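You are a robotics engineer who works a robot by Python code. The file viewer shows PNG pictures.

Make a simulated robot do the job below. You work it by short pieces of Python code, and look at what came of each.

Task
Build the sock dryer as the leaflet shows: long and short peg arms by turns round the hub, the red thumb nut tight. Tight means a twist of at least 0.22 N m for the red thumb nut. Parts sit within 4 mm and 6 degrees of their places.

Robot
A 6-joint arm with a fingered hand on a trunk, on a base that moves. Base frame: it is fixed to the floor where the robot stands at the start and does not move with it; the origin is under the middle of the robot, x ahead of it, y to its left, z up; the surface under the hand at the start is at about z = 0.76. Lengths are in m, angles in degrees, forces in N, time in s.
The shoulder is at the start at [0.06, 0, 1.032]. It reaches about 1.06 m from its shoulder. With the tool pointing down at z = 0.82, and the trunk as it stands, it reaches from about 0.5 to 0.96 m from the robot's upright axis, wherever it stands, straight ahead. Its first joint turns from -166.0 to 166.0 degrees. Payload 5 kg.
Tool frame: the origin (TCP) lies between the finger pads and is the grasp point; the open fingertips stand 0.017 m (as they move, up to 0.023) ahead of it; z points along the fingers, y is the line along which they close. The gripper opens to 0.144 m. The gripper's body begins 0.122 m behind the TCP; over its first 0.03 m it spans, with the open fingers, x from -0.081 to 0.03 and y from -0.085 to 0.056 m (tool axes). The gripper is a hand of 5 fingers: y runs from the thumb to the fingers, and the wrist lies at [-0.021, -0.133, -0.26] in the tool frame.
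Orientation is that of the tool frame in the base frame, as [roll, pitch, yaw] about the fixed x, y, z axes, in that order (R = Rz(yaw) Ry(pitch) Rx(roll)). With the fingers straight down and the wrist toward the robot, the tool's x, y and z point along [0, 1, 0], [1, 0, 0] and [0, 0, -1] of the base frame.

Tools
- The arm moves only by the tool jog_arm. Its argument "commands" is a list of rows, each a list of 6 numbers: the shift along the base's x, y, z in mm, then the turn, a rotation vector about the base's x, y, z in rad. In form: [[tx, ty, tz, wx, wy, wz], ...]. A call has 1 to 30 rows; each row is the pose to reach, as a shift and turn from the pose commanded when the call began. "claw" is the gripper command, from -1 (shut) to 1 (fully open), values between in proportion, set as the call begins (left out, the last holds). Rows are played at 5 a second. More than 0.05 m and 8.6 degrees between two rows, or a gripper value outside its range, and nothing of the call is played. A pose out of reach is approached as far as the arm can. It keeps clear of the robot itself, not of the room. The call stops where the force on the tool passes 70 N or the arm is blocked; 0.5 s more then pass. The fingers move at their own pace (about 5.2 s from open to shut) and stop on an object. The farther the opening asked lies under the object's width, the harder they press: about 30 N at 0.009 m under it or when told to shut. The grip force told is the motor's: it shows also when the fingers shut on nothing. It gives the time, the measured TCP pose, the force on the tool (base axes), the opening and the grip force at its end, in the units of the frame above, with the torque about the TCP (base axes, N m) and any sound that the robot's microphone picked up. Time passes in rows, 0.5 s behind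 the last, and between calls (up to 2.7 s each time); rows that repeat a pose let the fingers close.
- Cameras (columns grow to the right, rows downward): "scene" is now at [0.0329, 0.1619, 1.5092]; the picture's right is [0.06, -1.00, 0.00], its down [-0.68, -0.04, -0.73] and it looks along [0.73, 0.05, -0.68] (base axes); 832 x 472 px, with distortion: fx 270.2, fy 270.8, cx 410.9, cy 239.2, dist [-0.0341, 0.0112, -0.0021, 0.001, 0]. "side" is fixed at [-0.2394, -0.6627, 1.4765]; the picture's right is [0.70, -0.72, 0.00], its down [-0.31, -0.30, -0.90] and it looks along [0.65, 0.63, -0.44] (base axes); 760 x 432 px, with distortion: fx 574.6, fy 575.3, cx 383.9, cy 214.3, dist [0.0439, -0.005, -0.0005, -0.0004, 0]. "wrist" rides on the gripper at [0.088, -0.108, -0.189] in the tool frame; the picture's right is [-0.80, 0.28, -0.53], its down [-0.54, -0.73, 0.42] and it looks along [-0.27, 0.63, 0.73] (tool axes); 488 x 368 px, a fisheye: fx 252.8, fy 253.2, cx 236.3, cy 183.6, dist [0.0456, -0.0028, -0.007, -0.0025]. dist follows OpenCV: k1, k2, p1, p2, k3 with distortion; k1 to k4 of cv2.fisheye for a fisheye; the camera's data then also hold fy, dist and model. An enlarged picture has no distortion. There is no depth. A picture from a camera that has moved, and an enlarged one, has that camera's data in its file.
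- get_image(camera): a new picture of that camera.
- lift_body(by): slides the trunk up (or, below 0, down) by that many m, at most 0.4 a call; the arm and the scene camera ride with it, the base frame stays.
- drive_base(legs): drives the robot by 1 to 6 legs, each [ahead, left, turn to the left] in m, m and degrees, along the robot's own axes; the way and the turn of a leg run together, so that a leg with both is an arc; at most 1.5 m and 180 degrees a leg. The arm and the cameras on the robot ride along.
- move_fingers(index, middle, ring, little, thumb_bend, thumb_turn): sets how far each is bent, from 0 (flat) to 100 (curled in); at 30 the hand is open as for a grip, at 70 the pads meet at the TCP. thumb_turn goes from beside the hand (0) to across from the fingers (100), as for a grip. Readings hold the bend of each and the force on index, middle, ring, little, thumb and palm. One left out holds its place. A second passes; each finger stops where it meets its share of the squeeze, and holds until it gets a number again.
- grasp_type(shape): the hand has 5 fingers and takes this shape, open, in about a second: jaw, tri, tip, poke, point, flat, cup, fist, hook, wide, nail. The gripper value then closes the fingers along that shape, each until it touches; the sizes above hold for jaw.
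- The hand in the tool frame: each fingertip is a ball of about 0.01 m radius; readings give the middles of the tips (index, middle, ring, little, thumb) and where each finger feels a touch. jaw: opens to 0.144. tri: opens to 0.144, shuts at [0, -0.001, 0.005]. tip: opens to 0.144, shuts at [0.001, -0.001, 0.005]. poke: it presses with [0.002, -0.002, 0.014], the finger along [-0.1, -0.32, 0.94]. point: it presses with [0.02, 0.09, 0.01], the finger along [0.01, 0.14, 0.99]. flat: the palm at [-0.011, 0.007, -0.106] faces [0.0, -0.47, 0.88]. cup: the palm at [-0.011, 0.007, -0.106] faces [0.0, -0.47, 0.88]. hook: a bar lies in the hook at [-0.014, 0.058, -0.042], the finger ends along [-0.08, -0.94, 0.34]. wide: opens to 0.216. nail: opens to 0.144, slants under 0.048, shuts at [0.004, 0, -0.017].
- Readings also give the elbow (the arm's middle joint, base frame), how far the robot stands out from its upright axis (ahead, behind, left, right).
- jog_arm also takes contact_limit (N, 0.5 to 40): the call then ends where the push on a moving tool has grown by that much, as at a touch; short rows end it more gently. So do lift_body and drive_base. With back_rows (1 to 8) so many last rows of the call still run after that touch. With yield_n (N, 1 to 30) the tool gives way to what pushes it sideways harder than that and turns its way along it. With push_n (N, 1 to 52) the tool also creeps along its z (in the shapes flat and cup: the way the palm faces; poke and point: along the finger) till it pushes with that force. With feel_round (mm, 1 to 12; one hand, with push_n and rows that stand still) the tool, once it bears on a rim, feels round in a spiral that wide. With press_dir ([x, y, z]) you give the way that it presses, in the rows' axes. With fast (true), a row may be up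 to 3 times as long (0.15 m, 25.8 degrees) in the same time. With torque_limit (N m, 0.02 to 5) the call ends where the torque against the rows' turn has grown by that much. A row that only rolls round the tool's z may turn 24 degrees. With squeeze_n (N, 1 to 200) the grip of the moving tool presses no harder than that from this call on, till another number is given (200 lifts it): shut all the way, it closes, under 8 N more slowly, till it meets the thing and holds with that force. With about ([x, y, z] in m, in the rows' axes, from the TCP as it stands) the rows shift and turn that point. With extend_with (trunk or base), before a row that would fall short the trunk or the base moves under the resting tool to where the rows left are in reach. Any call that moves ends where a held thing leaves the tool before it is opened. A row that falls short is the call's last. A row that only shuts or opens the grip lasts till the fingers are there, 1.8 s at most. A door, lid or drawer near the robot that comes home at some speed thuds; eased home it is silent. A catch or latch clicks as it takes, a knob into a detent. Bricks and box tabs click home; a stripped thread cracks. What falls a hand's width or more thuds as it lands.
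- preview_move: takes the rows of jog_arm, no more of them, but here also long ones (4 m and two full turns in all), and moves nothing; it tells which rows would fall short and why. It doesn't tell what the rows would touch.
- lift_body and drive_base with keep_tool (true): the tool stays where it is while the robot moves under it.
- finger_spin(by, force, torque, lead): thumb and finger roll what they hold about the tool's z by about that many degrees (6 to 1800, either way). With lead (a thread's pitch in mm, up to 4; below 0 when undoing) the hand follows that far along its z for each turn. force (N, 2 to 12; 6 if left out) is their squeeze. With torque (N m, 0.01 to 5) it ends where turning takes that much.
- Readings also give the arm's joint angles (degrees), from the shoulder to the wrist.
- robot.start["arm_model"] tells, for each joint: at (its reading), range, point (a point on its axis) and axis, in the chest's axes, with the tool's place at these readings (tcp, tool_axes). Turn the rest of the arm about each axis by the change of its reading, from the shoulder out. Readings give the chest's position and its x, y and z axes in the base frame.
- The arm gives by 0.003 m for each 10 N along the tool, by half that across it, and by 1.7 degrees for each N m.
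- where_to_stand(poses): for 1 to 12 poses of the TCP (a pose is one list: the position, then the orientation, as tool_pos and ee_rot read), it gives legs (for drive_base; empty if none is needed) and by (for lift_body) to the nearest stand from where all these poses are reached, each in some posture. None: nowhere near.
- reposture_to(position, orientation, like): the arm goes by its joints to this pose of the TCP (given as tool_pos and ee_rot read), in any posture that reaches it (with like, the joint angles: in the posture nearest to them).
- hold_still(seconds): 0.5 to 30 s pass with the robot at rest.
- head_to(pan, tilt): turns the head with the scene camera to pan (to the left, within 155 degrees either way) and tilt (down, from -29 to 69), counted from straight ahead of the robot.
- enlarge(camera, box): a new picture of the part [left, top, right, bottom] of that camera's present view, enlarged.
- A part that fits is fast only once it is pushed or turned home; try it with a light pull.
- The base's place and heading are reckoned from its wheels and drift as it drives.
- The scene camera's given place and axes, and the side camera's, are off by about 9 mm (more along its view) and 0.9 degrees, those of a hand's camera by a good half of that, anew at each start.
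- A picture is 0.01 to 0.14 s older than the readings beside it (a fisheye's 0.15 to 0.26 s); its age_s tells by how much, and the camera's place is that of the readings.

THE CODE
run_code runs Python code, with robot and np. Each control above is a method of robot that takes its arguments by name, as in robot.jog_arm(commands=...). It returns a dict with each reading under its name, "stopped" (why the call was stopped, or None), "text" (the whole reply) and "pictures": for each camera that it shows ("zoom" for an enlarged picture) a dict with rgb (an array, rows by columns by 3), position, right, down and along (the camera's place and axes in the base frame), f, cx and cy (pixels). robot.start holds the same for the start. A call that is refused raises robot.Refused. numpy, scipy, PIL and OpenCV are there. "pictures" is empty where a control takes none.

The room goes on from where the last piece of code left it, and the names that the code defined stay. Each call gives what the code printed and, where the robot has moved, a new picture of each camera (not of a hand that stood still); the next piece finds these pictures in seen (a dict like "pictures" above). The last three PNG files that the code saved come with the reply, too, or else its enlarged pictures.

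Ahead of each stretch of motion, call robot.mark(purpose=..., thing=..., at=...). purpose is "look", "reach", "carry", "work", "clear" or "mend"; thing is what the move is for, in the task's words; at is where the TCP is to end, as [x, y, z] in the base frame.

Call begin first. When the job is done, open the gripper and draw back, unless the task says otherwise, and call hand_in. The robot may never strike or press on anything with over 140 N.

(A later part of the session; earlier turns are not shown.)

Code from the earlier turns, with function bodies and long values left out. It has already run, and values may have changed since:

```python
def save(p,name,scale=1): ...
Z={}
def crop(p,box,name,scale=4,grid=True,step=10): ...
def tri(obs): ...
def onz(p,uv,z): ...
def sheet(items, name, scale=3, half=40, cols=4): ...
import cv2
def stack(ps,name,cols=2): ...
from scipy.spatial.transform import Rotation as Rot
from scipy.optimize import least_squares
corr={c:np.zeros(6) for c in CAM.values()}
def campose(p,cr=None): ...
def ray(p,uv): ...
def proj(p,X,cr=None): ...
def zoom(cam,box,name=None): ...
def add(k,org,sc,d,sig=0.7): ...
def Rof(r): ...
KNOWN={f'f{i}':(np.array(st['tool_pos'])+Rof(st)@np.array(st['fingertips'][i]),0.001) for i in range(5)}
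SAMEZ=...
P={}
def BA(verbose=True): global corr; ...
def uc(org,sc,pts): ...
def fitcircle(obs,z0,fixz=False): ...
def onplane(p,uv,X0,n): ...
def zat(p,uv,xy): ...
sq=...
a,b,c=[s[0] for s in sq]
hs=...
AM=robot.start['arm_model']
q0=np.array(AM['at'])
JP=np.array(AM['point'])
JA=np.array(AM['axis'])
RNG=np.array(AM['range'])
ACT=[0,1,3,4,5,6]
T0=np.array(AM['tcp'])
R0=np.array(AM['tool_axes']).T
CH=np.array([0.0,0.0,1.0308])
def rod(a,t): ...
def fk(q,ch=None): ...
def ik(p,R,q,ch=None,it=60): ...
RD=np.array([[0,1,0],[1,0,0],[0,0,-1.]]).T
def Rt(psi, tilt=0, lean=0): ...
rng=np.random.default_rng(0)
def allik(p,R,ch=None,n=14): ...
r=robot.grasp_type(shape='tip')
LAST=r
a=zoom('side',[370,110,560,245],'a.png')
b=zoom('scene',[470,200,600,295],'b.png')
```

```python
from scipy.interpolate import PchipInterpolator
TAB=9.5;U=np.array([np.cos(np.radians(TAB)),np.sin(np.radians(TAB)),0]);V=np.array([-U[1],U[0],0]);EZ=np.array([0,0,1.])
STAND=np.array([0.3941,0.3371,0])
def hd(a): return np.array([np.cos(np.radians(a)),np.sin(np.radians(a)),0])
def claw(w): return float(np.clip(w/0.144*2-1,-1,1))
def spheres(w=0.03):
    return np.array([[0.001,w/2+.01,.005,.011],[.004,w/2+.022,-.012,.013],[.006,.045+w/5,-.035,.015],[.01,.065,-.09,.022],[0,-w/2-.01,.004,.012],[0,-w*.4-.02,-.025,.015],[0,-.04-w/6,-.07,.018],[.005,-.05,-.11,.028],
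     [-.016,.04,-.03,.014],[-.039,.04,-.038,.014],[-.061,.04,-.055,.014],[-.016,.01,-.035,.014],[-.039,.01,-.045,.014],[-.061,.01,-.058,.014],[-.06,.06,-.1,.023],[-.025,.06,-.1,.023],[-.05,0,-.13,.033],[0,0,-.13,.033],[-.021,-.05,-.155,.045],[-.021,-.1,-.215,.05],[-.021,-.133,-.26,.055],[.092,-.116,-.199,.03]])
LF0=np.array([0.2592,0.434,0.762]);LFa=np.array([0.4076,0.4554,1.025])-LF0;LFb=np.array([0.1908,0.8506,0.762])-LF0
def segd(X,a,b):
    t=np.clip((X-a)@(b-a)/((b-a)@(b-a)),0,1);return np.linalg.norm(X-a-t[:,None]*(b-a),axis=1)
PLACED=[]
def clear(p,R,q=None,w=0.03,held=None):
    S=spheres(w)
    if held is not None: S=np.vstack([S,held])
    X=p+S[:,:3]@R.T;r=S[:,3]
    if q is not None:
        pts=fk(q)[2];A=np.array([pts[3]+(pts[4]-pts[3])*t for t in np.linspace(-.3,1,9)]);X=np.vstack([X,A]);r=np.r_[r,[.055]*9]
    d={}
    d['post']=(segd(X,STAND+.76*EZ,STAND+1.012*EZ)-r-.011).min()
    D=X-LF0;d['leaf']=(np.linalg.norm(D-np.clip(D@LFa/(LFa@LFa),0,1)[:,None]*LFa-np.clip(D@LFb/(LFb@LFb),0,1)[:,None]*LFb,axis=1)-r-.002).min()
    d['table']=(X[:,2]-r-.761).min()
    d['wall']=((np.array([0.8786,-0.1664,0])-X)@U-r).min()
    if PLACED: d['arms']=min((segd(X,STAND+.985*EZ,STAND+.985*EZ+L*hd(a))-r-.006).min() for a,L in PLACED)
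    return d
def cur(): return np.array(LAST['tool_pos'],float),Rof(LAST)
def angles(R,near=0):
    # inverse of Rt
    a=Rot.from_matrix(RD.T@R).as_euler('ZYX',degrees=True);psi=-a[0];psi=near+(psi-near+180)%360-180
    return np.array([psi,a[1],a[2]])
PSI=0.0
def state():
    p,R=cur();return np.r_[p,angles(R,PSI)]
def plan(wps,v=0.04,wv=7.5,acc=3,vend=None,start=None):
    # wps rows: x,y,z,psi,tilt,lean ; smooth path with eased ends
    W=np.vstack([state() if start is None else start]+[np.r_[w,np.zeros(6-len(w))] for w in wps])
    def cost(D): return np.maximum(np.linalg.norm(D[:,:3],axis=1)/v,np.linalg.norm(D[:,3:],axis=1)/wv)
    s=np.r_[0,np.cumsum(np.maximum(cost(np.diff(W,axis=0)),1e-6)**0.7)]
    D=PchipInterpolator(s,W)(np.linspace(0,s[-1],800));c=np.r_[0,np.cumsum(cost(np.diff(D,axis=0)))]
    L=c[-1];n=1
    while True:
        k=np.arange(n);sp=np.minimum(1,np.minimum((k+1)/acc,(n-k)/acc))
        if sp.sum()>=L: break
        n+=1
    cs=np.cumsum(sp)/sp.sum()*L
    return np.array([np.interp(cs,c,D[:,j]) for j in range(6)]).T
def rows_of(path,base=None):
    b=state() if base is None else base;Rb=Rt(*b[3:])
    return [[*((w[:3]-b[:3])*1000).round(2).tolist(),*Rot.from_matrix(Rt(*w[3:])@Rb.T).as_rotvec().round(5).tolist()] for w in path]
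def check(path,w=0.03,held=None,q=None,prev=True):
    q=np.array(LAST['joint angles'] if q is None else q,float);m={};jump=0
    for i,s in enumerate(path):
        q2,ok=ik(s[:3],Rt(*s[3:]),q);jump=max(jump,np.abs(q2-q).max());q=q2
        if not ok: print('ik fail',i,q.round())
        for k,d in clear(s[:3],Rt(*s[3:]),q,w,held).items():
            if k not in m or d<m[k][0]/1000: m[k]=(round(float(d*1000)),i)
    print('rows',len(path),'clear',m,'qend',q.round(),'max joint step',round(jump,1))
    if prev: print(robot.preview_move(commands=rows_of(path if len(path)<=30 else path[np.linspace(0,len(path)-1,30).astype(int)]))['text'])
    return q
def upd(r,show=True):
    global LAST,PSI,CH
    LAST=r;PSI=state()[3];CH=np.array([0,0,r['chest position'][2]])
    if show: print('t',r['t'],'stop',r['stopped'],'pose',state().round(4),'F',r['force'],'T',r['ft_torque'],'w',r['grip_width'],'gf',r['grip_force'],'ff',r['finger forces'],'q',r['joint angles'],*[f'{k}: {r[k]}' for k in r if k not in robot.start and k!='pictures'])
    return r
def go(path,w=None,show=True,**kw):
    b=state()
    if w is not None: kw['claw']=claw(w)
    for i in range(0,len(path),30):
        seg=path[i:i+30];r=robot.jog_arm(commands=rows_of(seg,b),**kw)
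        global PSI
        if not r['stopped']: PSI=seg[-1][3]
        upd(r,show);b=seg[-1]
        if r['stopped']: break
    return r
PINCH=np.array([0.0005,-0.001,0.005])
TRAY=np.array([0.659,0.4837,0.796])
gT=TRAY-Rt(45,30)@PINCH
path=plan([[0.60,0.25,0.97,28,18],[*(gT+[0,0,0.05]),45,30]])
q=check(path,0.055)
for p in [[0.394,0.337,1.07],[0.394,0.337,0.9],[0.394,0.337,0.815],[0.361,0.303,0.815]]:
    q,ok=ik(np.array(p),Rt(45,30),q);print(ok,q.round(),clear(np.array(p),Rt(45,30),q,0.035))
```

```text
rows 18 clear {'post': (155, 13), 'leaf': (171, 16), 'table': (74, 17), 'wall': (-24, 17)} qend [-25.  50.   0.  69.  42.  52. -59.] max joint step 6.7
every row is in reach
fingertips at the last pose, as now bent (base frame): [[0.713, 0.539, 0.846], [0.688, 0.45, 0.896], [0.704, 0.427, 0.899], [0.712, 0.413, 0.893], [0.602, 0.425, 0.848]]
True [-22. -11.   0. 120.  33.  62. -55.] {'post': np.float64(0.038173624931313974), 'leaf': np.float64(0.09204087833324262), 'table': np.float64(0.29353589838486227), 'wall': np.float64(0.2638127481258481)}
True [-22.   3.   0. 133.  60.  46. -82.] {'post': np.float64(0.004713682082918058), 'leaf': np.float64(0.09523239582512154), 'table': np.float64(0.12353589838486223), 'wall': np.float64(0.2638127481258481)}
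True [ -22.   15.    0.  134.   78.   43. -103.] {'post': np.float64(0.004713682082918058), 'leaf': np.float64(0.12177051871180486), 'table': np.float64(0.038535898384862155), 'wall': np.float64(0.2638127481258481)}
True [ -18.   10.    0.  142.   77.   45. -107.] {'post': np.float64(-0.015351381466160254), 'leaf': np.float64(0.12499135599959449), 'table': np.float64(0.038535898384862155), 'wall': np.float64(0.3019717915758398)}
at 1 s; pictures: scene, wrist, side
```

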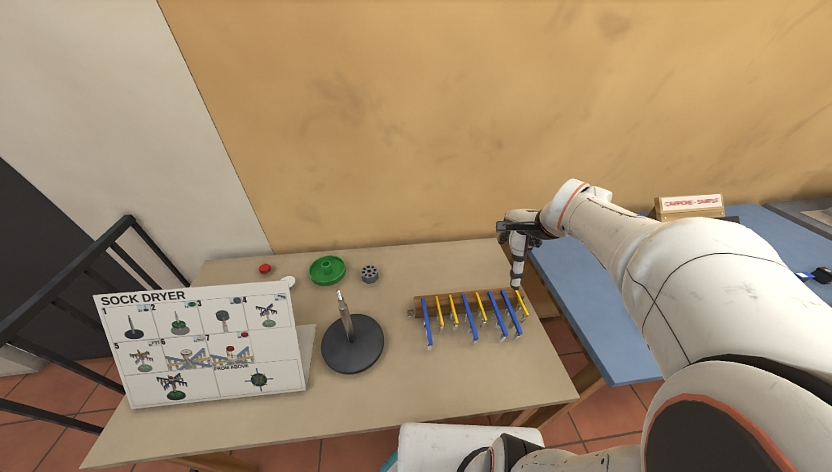

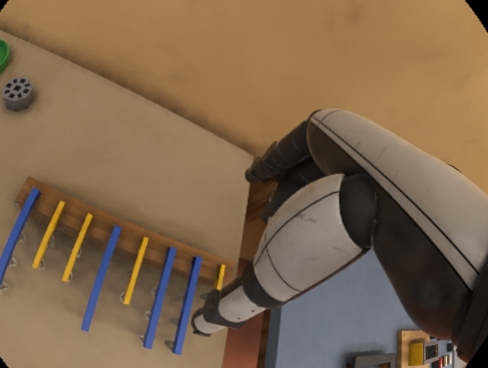

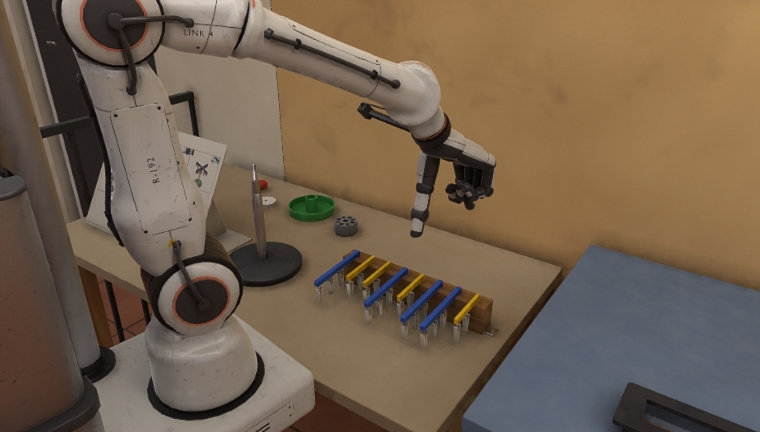

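```python
o1,d1=ray(Z['s1'],(148,115));o2,d2=ray(Z['d1'],(268,100))
t=np.linalg.solve(np.array([d1[:2],-d2[:2]]).T,(o2-o1)[:2]);Wp=o1+t[0]*d1;print(Wp,(Wp-[0.8786,-0.1664,0])@U)
for psi in [-40,-25,-10,5,15,20]:
    g=TRAY-Rt(psi,30)@PINCH
    print('psi',psi)
    path=plan([[0.60,0.25,0.97,psi*.6,18],[*(g+[0,0,0.05]),psi,30],[*g,psi,30]])
    q=check(path,0.055,prev=False)
    p2=plan([[*(g+[-0.01,0,0.08]),psi,30],[0.55,0.40,1.06,(psi+45)/2,30],[0.394,0.337,1.075,45,30],[0.394,0.337,0.815,45,30]],start=path[-1])
    check(p2,0.035,q=q,prev=False)
```

```text
[0.7531 0.7341 0.741 ] 0.024895309328926078
psi -40
rows 19 clear {'post': (27, 18), 'leaf': (-11, 18), 'table': (24, 18), 'wall': (68, 18)} qend [-48.  44.   0.  88. -80.  46. 139.] max joint step 15.3
rows 23 clear {'post': (5, 22), 'leaf': (-5, 0), 'table': (37, 0), 'wall': (72, 0)} qend [ -22.   15.    0.  134.   78.   43. -103.] max joint step 25.4
psi -25
rows 19 clear {'post': (12, 18), 'leaf': (29, 17), 'table': (24, 18), 'wall': (55, 16)} qend [-44.  40.   0.  94. -87.  29. 141.] max joint step 12.5
rows 22 clear {'post': (5, 21), 'leaf': (29, 0), 'table': (36, 0), 'wall': (56, 0)} qend [ -22.   15.    0.  134.   78.   43. -103.] max joint step 28.4
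psi -10
rows 19 clear {'post': (25, 18), 'leaf': (79, 17), 'table': (24, 18), 'wall': (38, 16)} qend [-39.  39.   0.  96. -97.  13. 145.] max joint step 17.7
rows 21 clear {'post': (5, 20), 'leaf': (79, 14), 'table': (37, 0), 'wall': (39, 0)} qend [ -22.   15.    0.  134.   78.   43. -103.] max joint step 24.7
psi 5
rows 19 clear {'post': (59, 18), 'leaf': (107, 17), 'table': (24, 18), 'wall': (25, 18)} qend [-34.  40.   0.  94. 100.   4. -62.] max joint step 33.7
rows 21 clear {'post': (5, 20), 'leaf': (79, 14), 'table': (37, 0), 'wall': (25, 0)} qend [ -22.   15.    0.  134.   78.   43. -103.] max joint step 33.2
psi 15
rows 19 clear {'post': (86, 18), 'leaf': (116, 17), 'table': (24, 18), 'wall': (16, 18)} qend [-31.  42.   0.  91.  77.  15. -53.] max joint step 11.7
rows 21 clear {'post': (5, 20), 'leaf': (79, 14), 'table': (37, 0), 'wall': (16, 0)} qend [ -22.   15.    0.  134.   78.   43. -103.] max joint step 12.3
psi 20
rows 19 clear {'post': (99, 18), 'leaf': (123, 18), 'table': (24, 18), 'wall': (7, 16)} qend [-29.  44.   0.  88.  70.  21. -54.] max joint step 8.6
rows 21 clear {'post': (5, 20), 'leaf': (79, 14), 'table': (37, 0), 'wall': (8, 0)} qend [ -22.   15.    0.  134.   78.   43. -103.] max joint step 9.3
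at 1 s; pictures: none, as the robot has not moved
```

```python
gT=TRAY-Rt(17,30)@PINCH
robot.mark(purpose='reach',thing='green tray',at=gT.round(4).tolist())
path=plan([[0.60,0.25,0.97,10,18],[*(gT+[0,0,0.05]),17,30]])
r=go(path,w=0.058);print(path[-1],r['fingertips'],r['chest position'],r['robot x, y, heading'])
FULL={c:robot.start['pictures'][c] for c in corr}
def fullproj(p,X):
    o,R=campose(p);Y=((np.asarray(X,float).reshape(-1,3)-o)@R).reshape(-1,1,3);K=np.array([[p['f'],0,p['cx']],[0,p['fy'],p['cy']],[0,0,1]]);z=np.zeros(3)
    if p.get('model')=='fisheye': return cv2.fisheye.projectPoints(Y,z,z,K,np.array(p['dist'],float))[0].reshape(-1,2)
    return cv2.projectPoints(Y,z,z,K,np.array(p['dist'],float))[0].reshape(-1,2)
def full(cam):
    p=robot.get_image(camera=cam)['pictures'][cam];p['cam']=cam;return p
def look(cam,X,mag=6,name=None):
    p=full(cam);H,W=p['rgb'].shape[:2];u,v=fullproj(p,X)[0]
    hw,hh=(W/mag/2,H/mag/2) if cam!='wrist' else (W/mag/2,W/mag/2)
    u=np.clip(u,hw,W-hw);v=np.clip(v,hh,H-hh)
    z=zoom(cam,[u-hw,v-hh,u+hw,v+hh],name);z['tool']=cur();return z
def overlay(p,pts=(),lines=(),col=(255,0,255)):
    im=p['rgb'].copy()
    for X in pts:
        u=proj(p,X);cv2.circle(im,tuple((u*16).round().astype(int).tolist()),32,col,1,cv2.LINE_AA,4)
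    for L in lines:
        u=proj(p,L);cv2.polylines(im,[(u*16).round().astype(np.int32)],False,col,1,cv2.LINE_AA,4)
    q=dict(p);q['rgb']=im;return q
def circ(c,d,n=48,R=np.eye(3)):
    a=np.linspace(0,2*np.pi,n);return np.array(c)+d/2*np.stack([np.cos(a),np.sin(a),0*a],1)@R.T
def tips():
    p,R=cur();return p+np.array(LAST['fingertips'])@R.T
tp=tips()
A=[look(c,P['tray']+[0,0,0.015],m) for c,m in [('scene',6),('side',6),('wrist',3.5)]]
for a,n in zip(A,'abc'): save(overlay(a,[tp[0],tp[4],P['tray']],[circ(P['tray'],0.0234)]),n+'.png',1.5)
```

```text
t 5.8 stop None pose [ 0.6623  0.4825  0.8501 17.3    29.8    -0.2   ] F [0.7, 0.9, -0.7] T [0.01, 0.01, 0.0] w 0.0575 gf 0.1 ff [0.0, 0.0, 0.0, 0.0, 0.1, 0.0] q [-30.2, 38.0, 0.0, 89.6, 57.4, 19.1, -36.9] joints allow a turn about the tool's z of: [0.0, 0.0]
[ 0.6608  0.4812  0.8501 17.     30.      0.    ] [[0.0, 0.0389, 0.0066], [-0.0128, -0.0057, -0.0668], [-0.0349, -0.0098, -0.0789], [-0.0515, -0.0125, -0.0869], [0.0, -0.041, 0.0036]] [0.0015, 0.0016, 1.0306] [0.0015, -0.0024, -0.0]
at 6 s; pictures: scene, wrist, side, a.png, b.png, c.png
```

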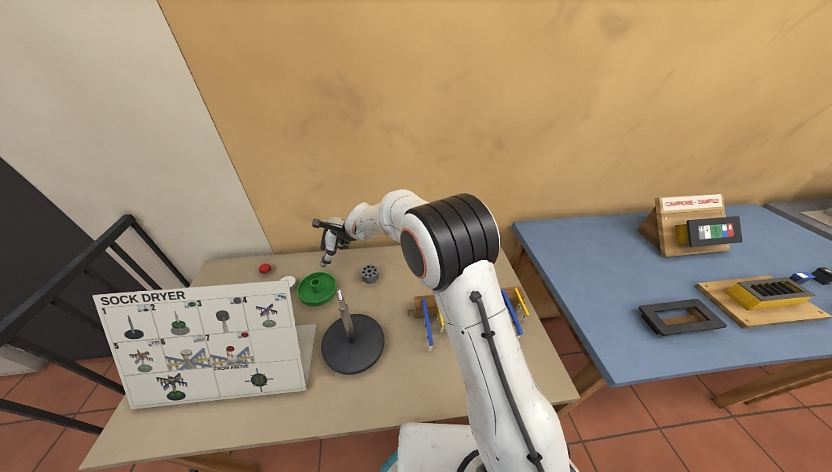

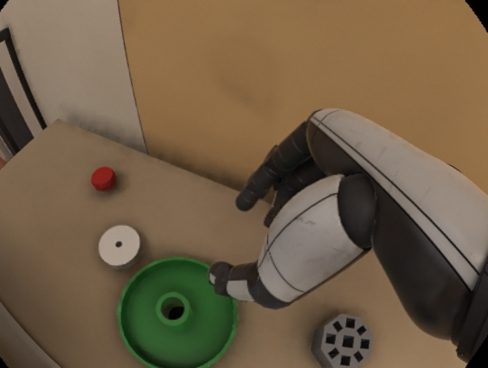

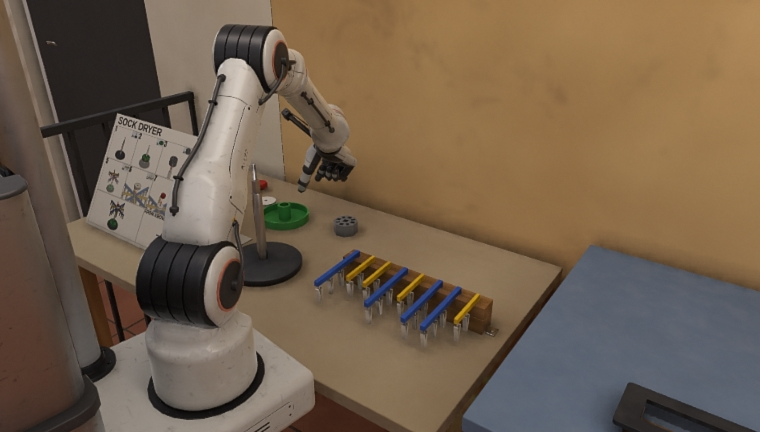

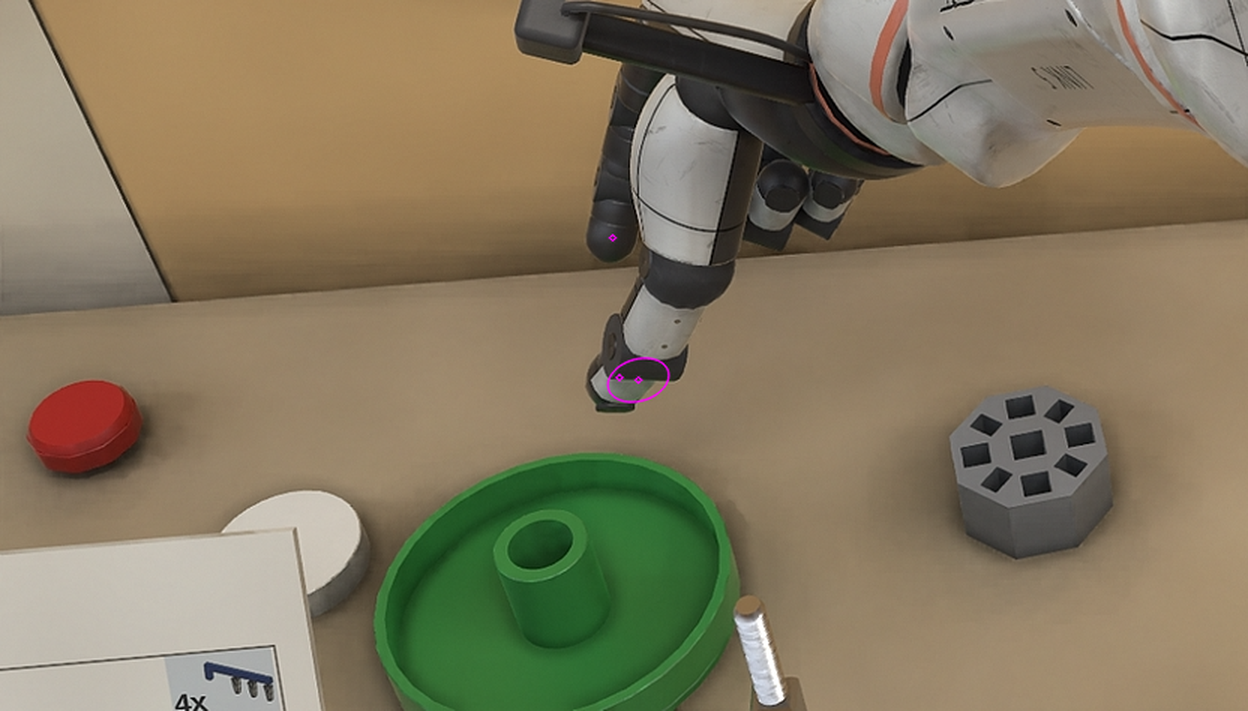

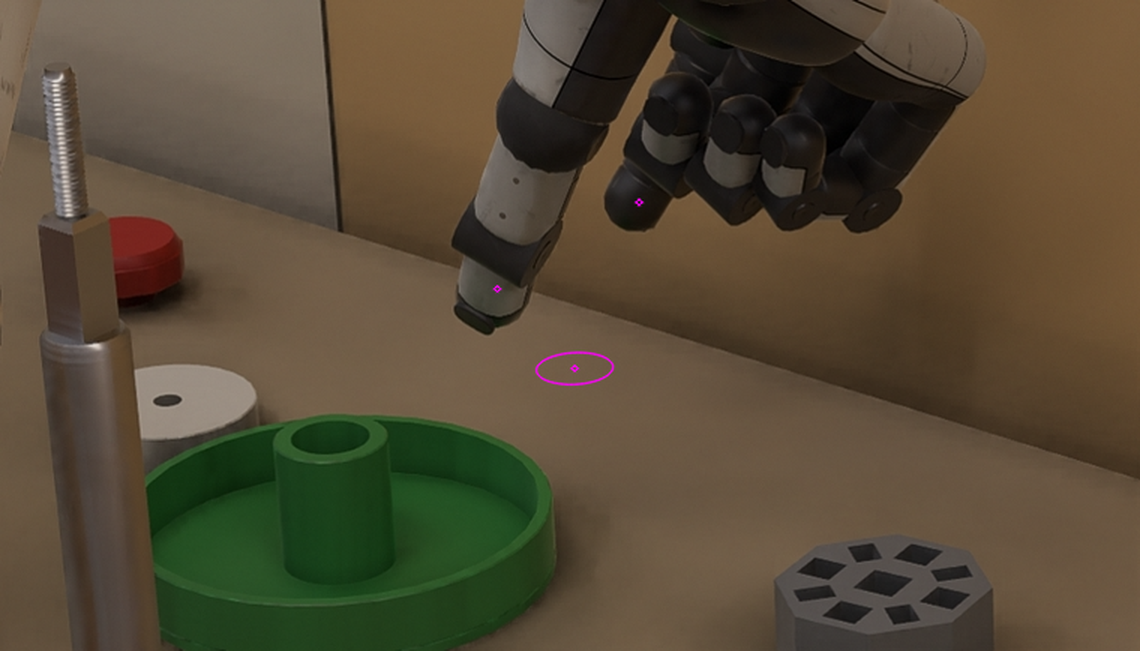

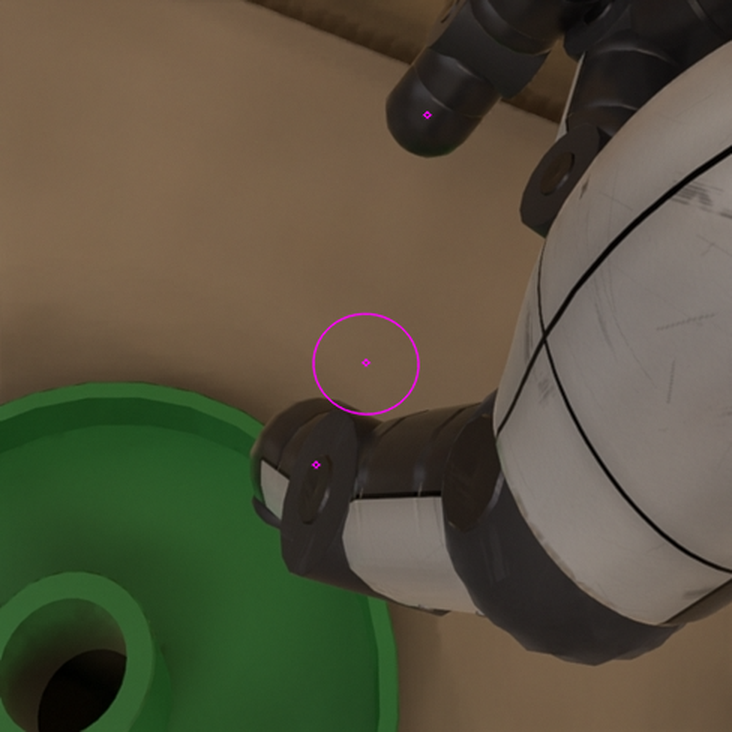

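```python
print(r['text'])
Z['s8'],Z['d8']=A[0],A[1]
X,e=tri([(A[0],np.array([541,545])/1.5),(A[1],np.array([330,436])/1.5)]);print(X,e)
Z['w7']=look('wrist',X,3.3);Z['w8']=look('wrist',P['h0'],6);Z['w9']=look('wrist',[0.62,0.66,0.775],3.8)
stack([overlay(Z['w7'],[X]),overlay(Z['w8'],[P[n] for n in SAMEZ[2]]),overlay(Z['w9'],[[0.5945,0.6105,0.7735],[0.6511,0.7149,0.7811]])],'a.png',3)
save(look('scene',X,6),'b.png')
```

```text
t: 5.8
tool_pos: [0.6623, 0.4825, 0.8501]
ee_rot: [179.8, -29.8, 107.3]
force: [0.7, 0.9, -0.7]
ft_torque: [0.01, 0.01, 0.0]
grip_width: 0.0575
grip_force: 0.1
shape: tip
bend: [53.0, 93.0, 95.0, 96.0, 53.0, 100.0]
finger forces: [0.0, 0.0, 0.0, 0.0, 0.1, 0.0]
fingertips: [[0.0, 0.0389, 0.0066], [-0.0128, -0.0057, -0.0668], [-0.0349, -0.0098, -0.0789], [-0.0515, -0.0125, -0.0869], [0.0, -0.041, 0.0036]]
joint angles: [-30.2, 38.0, 0.0, 89.6, 57.4, 19.1, -36.9]
elbow: [0.2772, 0.1224, 1.2841]
joints allow a turn about the tool's z of: [0.0, 0.0]
trunk travel left (down, up): [-0.441, 0.149]
robot x, y, heading: [0.0015, -0.0024, -0.0]
stands out: [0.745, 0.319, 0.512, 0.319]
chest position: [0.0015, 0.0016, 1.0306]
chest axes: [[1.0, 0.0, -0.0013], [0.0, 1.0, -0.0015], [0.0013, 0.0015, 1.0]]
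head pan, tilt: [3.6, 42.8]
[0.5752 0.4961 0.8059] [0.32, 0.32]
at 6 s; pictures: a.png, b.png
```

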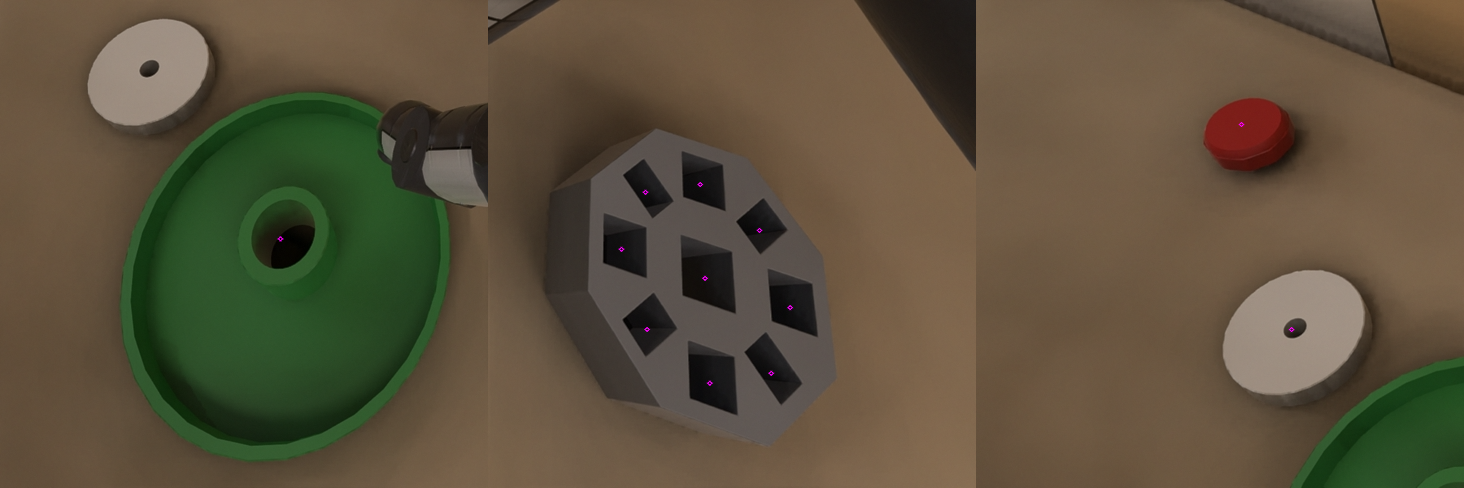

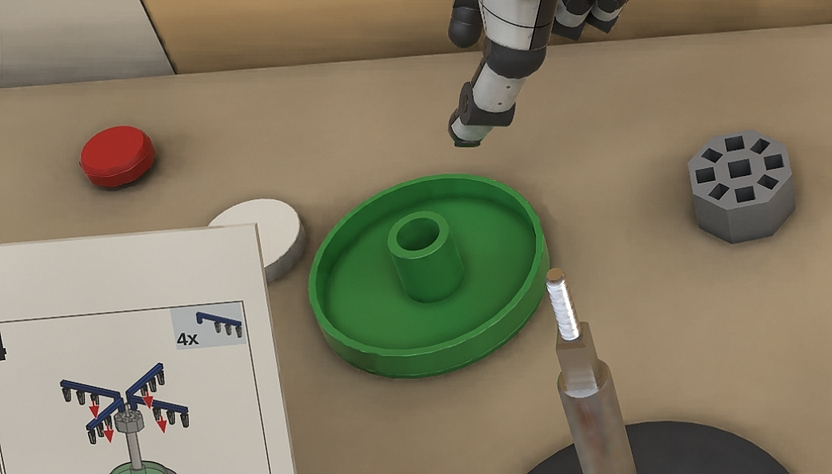

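```python
add('w8',(-488,0),1,dict(h0=(708,275),hx=(703.5,181),hl=(625,245.5),hn=(713,378),hr=(792.5,303),hxl=(648,188.5),hxr=(762,226),hnl=(650,324.5),hnr=(773.5,368.5)),1.5)
add('w7',(0,0),1,dict(tray2=(283,234),wash=(149.5,68.5)),1.5)
add('w9',(-976,0),1,dict(wash=(1295,328),nut=(1244.5,124.5)),1.5)
add('s8',(0,0),1.5,dict(tray2=(541,545),h0=(1027.5,444.5),post=(747.5,605),nut=(81,415)),1.0)
add('d8',(0,0),1.5,dict(tray2=(330,436),wash=(167.5,401)),1.0)
add('s1',(40,150),4,dict(nut=(186,159)),1.0)
add('s8',(0,0),1.5,dict(g0=(611,239)),2.0);add('d8',(0,0),1.5,dict(g0=(635,201)),2.0)
KNOWN['g0']=(tp[0],0.001)
BA(['h0','post','tray2','wash','nut','g0','bnl','r1','r8'])
TRAY=np.array([*P['tray2'][:2],0.796])
for psi in [25,35,45]:
    gT=TRAY-Rt(psi,30)@PINCH
    path=plan([[*(gT+[0,0,0.035]),psi,30],[*gT,psi,30]],v=0.025);check(path,0.058,prev=False)
```

```text
scene [0.44 1.   0.45] [ 3.4  0.8 -5.3] sd [0.12 0.13 0.06] [2.  1.9 0.8]
side [-0.59  0.18 -0.19] [-0.7  3.3 -1.1] sd [0.09 0.06 0.11] [1.6 2.1 2.1]
wrist [-0.64  0.    0.11] [1.  0.3 0.9] sd [0.13 0.1  0.04] [0.7 0.9 1. ]
cost 17.50006947867835 313 156
bnl [0.4855 0.1602 0.7612] [0.9 0.8 1.2] [('sc', 0.2, -0.2)]
g0 [0.6986 0.4971 0.8447] [0.8 0.8 0.8] [('sc', -0.3, -0.0), ('si', 0.0, 0.4)]
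h0 [0.6454 0.3275 0.792 ] [1.  0.9 1. ] [('sc', 0.0, 0.2), ('si', 0.0, 0.1), ('wr', -0.0, -0.0), ('wr', 0.0, -0.4), ('sc', 0.1, 0.2)]
nut [0.6527 0.7142 0.7802] [1.5 2.1 2.1] [('wr', -0.0, -0.1), ('sc', -1.4, -0.9), ('sc', 1.5, 1.0)]
post [0.3955 0.3372 1.0184] [1.1 1.1 1.1] [('sc', 0.0, 0.3), ('si', 0.3, -0.3), ('sc', -0.2, 0.0)]
r1 [0.5125 0.14   0.835 ] [1.  0.8 1. ] [('sc', -0.4, 0.1), ('si', 0.0, -0.2), ('wr', 0.4, 0.5)]
r8 [ 0.5606 -0.149   0.835 ] [1.2 0.8 1. ] [('si', 0.1, 0.1), ('wr', -0.2, -0.0)]
tray2 [0.577  0.4966 0.8054] [1.  1.  1.2] [('wr', 0.2, 0.3), ('sc', -0.1, -0.7), ('si', -0.3, 0.4)]
wash [0.5961 0.6097 0.7735] [1.  1.4 1.4] [('wr', -0.2, -0.1), ('wr', 0.2, 0.1), ('si', -0.0, -0.0)]
rows 7 clear {'post': (53, 6), 'leaf': (48, 5), 'table': (24, 6), 'wall': (17, 0)} qend [-33.  37.   0. 100.  86.  21. -71.] max joint step 8.0
rows 7 clear {'post': (79, 6), 'leaf': (66, 5), 'table': (24, 6), 'wall': (15, 0)} qend [-31.  40.   0.  94.  70.  31. -69.] max joint step 7.2
rows 8 clear {'post': (92, 7), 'leaf': (86, 6), 'table': (24, 7), 'wall': (13, 0)} qend [-29.  44.   0.  87.  58.  42. -71.] max joint step 7.1
at 6 s; pictures: none, as the robot has not moved
```

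```python
gT=TRAY-Rt(38,30)@np.array([0,-0.001,0.005])
robot.mark(purpose='reach',thing='green tray',at=gT.round(4).tolist())
path=plan([[*(gT+[0,0,0.035]),38,30],[*gT,38,30]],v=0.02)
r=go(path);print(gT)
tp=tips()
A=[look(c,P['tray2'],m) for c,m in [('scene',6),('side',6),('wrist',3.5)]]
stack([overlay(a,[tp[0],tp[4],P['tray2']],[circ(P['tray2'],0.0234)]) for a in A],'a.png',2)
```

```text
t 8.1 stop None pose [ 0.5783  0.4947  0.8008 37.9    30.2     0.1   ] F [0.1, -0.4, 1.0] T [0.0, -0.03, 0.01] w 0.0575 gf 0.1 ff [0.1, 0.1, 0.1, 0.0, 0.0, 0.1] q [-30.2, 40.8, 0.0, 93.2, 67.2, 34.4, -70.1] joints allow a turn about the tool's z of: [10.0, -90.0]
[0.5794 0.4952 0.8003]
at 8 s; pictures: scene, wrist, side, a.png
```

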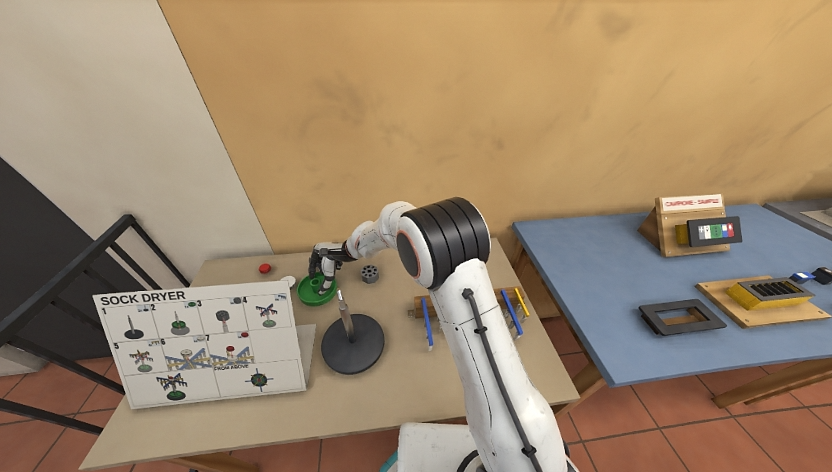

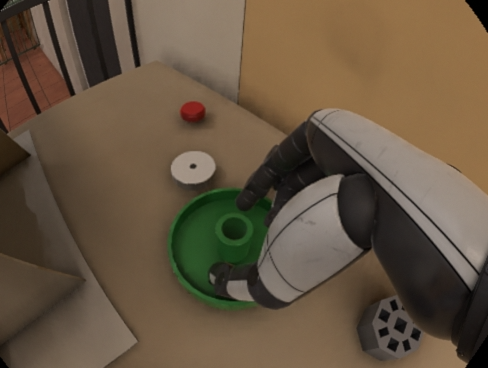

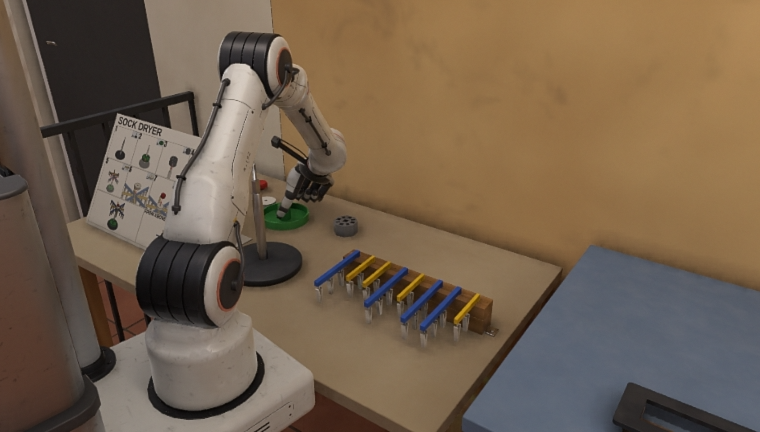

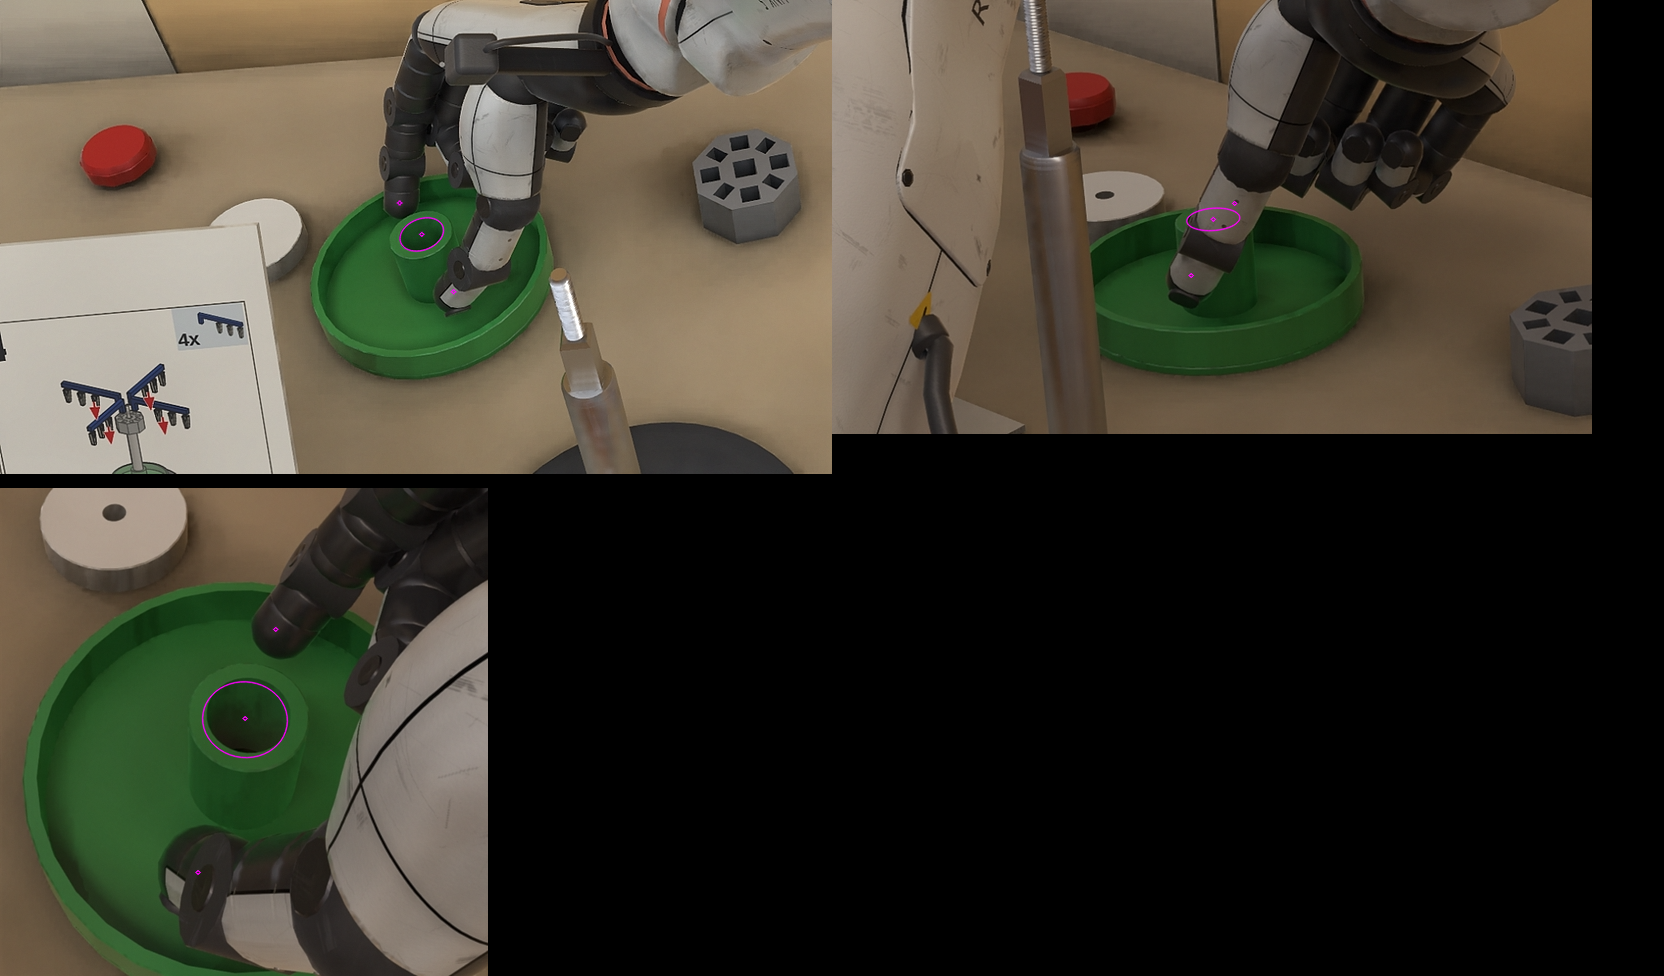

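```python
def grip(w=None,sq=None,n=1):
    kw={} if sq is None else {'squeeze_n':sq}
    return upd(robot.jog_arm(commands=[[0]*6]*n,claw=-1 if w is None else claw(w),**kw))
r=grip(sq=25);print(r['fingertips'])
tp=tips()
A=[look(c,P['tray2'],m) for c,m in [('scene',6),('wrist',3.5)]]
stack([overlay(a,[tp[0],tp[4],P['tray2']],[circ(P['tray2'],0.0234)]) for a in A],'a.png',2)
```

```text
t 10.2 stop None pose [ 0.5783  0.4947  0.8007 37.9    30.2     0.1   ] F [0.5, -0.7, 0.4] T [-0.01, 0.01, -0.05] w 0.0267 gf 25.0 ff [23.0, 0.0, 0.1, 0.0, 23.0, 0.0] q [-30.2, 40.8, 0.0, 93.3, 67.3, 34.3, -70.2] mean force: [0.14, 0.21, -0.04] touch: [[0.001, 0.0153, 0.0057], None, None, None, [0.0003, -0.0175, 0.004]] joints allow a turn about the tool's z of: [10.0, -90.0]
[[-0.0002, 0.0207, 0.0053], [-0.0118, -0.0052, -0.0758], [-0.0352, -0.0097, -0.0862], [-0.0507, -0.0098, -0.0951], [-0.0007, -0.0263, 0.0036]]
at 10 s; pictures: scene, wrist, side, a.png
```

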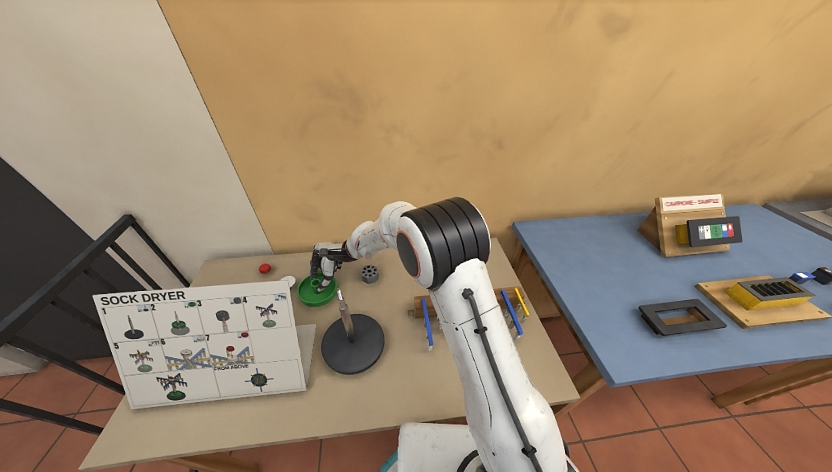

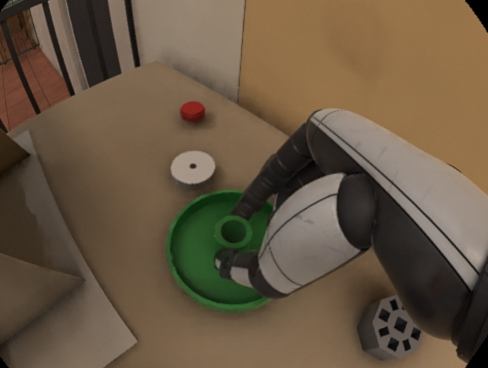

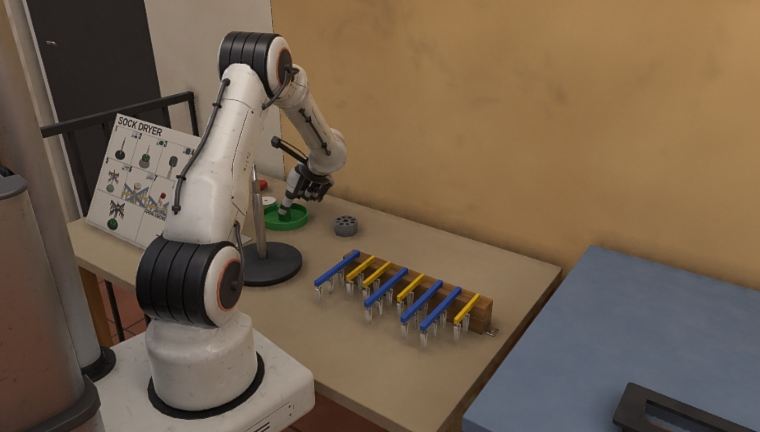

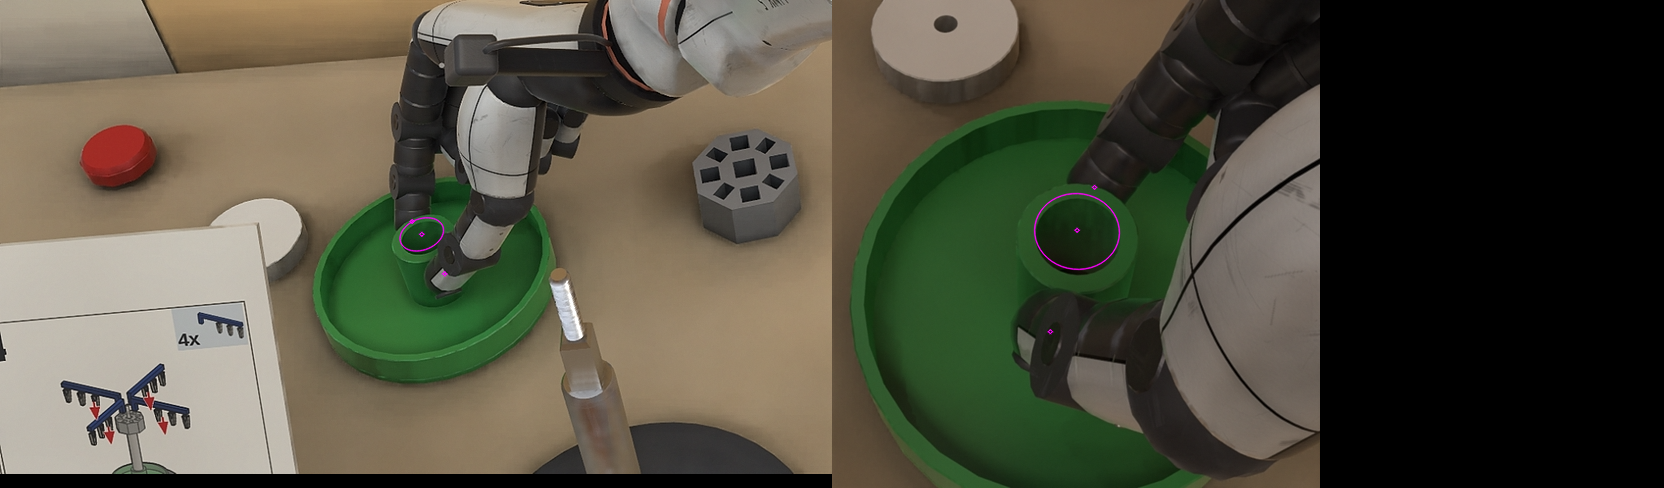

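```python
p,R=cur()
hole=onz(A[1],(1077-832,235),0.8054);holeT=R.T@(hole-p);axT=R.T@EZ;print(holeT)
STAND=np.array([0.3952,0.3372,0])
Rg=Rt(45,30.2,0.1)
g=STAND+EZ*(1.0184+0.008+0.0442)-Rg@holeT
robot.mark(purpose='carry',thing='green tray',at=[*g[:2].round(4).tolist(),0.816])
path=plan([[0.574,0.485,0.88,39,30.2,.1],[0.51,0.40,1.06,42,30.2,.1],[*(g+[0.02,0.012,0.012]),45,30.2,.1],[*g,45,30.2,.1]],v=0.035)
held=np.array([[*(holeT+R.T@(0.055*hd(a)-0.033*EZ)),0.013] for a in range(0,360,30)])
check(path,0.035,held,prev=False)
r=go(path);print(g,r['fingertips'],r.get('touch'))
p,R=cur()
def trayl(p,R): 
    c=p+R@holeT;return [circ(c,0.0234),circ(c-0.0222*EZ,0.128),circ(c-0.0442*EZ,0.128)]
A=[look(c,p+R@holeT-0.03*EZ,m) for c,m in [('scene',5),('side',6),('wrist',2.5)]]
for a,n in zip(A,'abc'): save(overlay(a,[P['post']],trayl(p,R)),n+'.png',1.5)
```

```text
[ 0.0038 -0.0013 -0.0032]
rows 15 clear {'post': (12, 11), 'leaf': (35, 11), 'table': (9, 0), 'wall': (63, 0)} qend [-21. -10.   0. 120.  33.  62. -55.] max joint step 5.3
t 13.8 stop None pose [ 0.3971  0.3357  1.0676 44.6    30.2     0.5   ] F [-0.3, -0.3, -0.4] T [0.01, 0.0, 0.02] w 0.0266 gf 25.6 ff [23.0, 0.0, 0.0, 0.0, 22.9, 0.0] q [-21.4, -10.3, 0.0, 120.3, 32.7, 62.0, -54.9] touch: [[0.0012, 0.0152, 0.0063], None, None, None, [-0.0005, -0.0177, 0.0044]] joints allow a turn about the tool's z of: [150.0, -90.0]
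[0.3974 0.3369 1.0659] [[-0.0002, 0.0207, 0.0053], [-0.0126, -0.0031, -0.0825], [-0.0353, -0.0069, -0.0919], [-0.0522, -0.0081, -0.0996], [-0.0007, -0.0263, 0.0036]] [[0.0012, 0.0152, 0.0063], None, None, None, [-0.0005, -0.0177, 0.0044]]
at 14 s; pictures: scene, wrist, side, a.png, b.png, c.png
```

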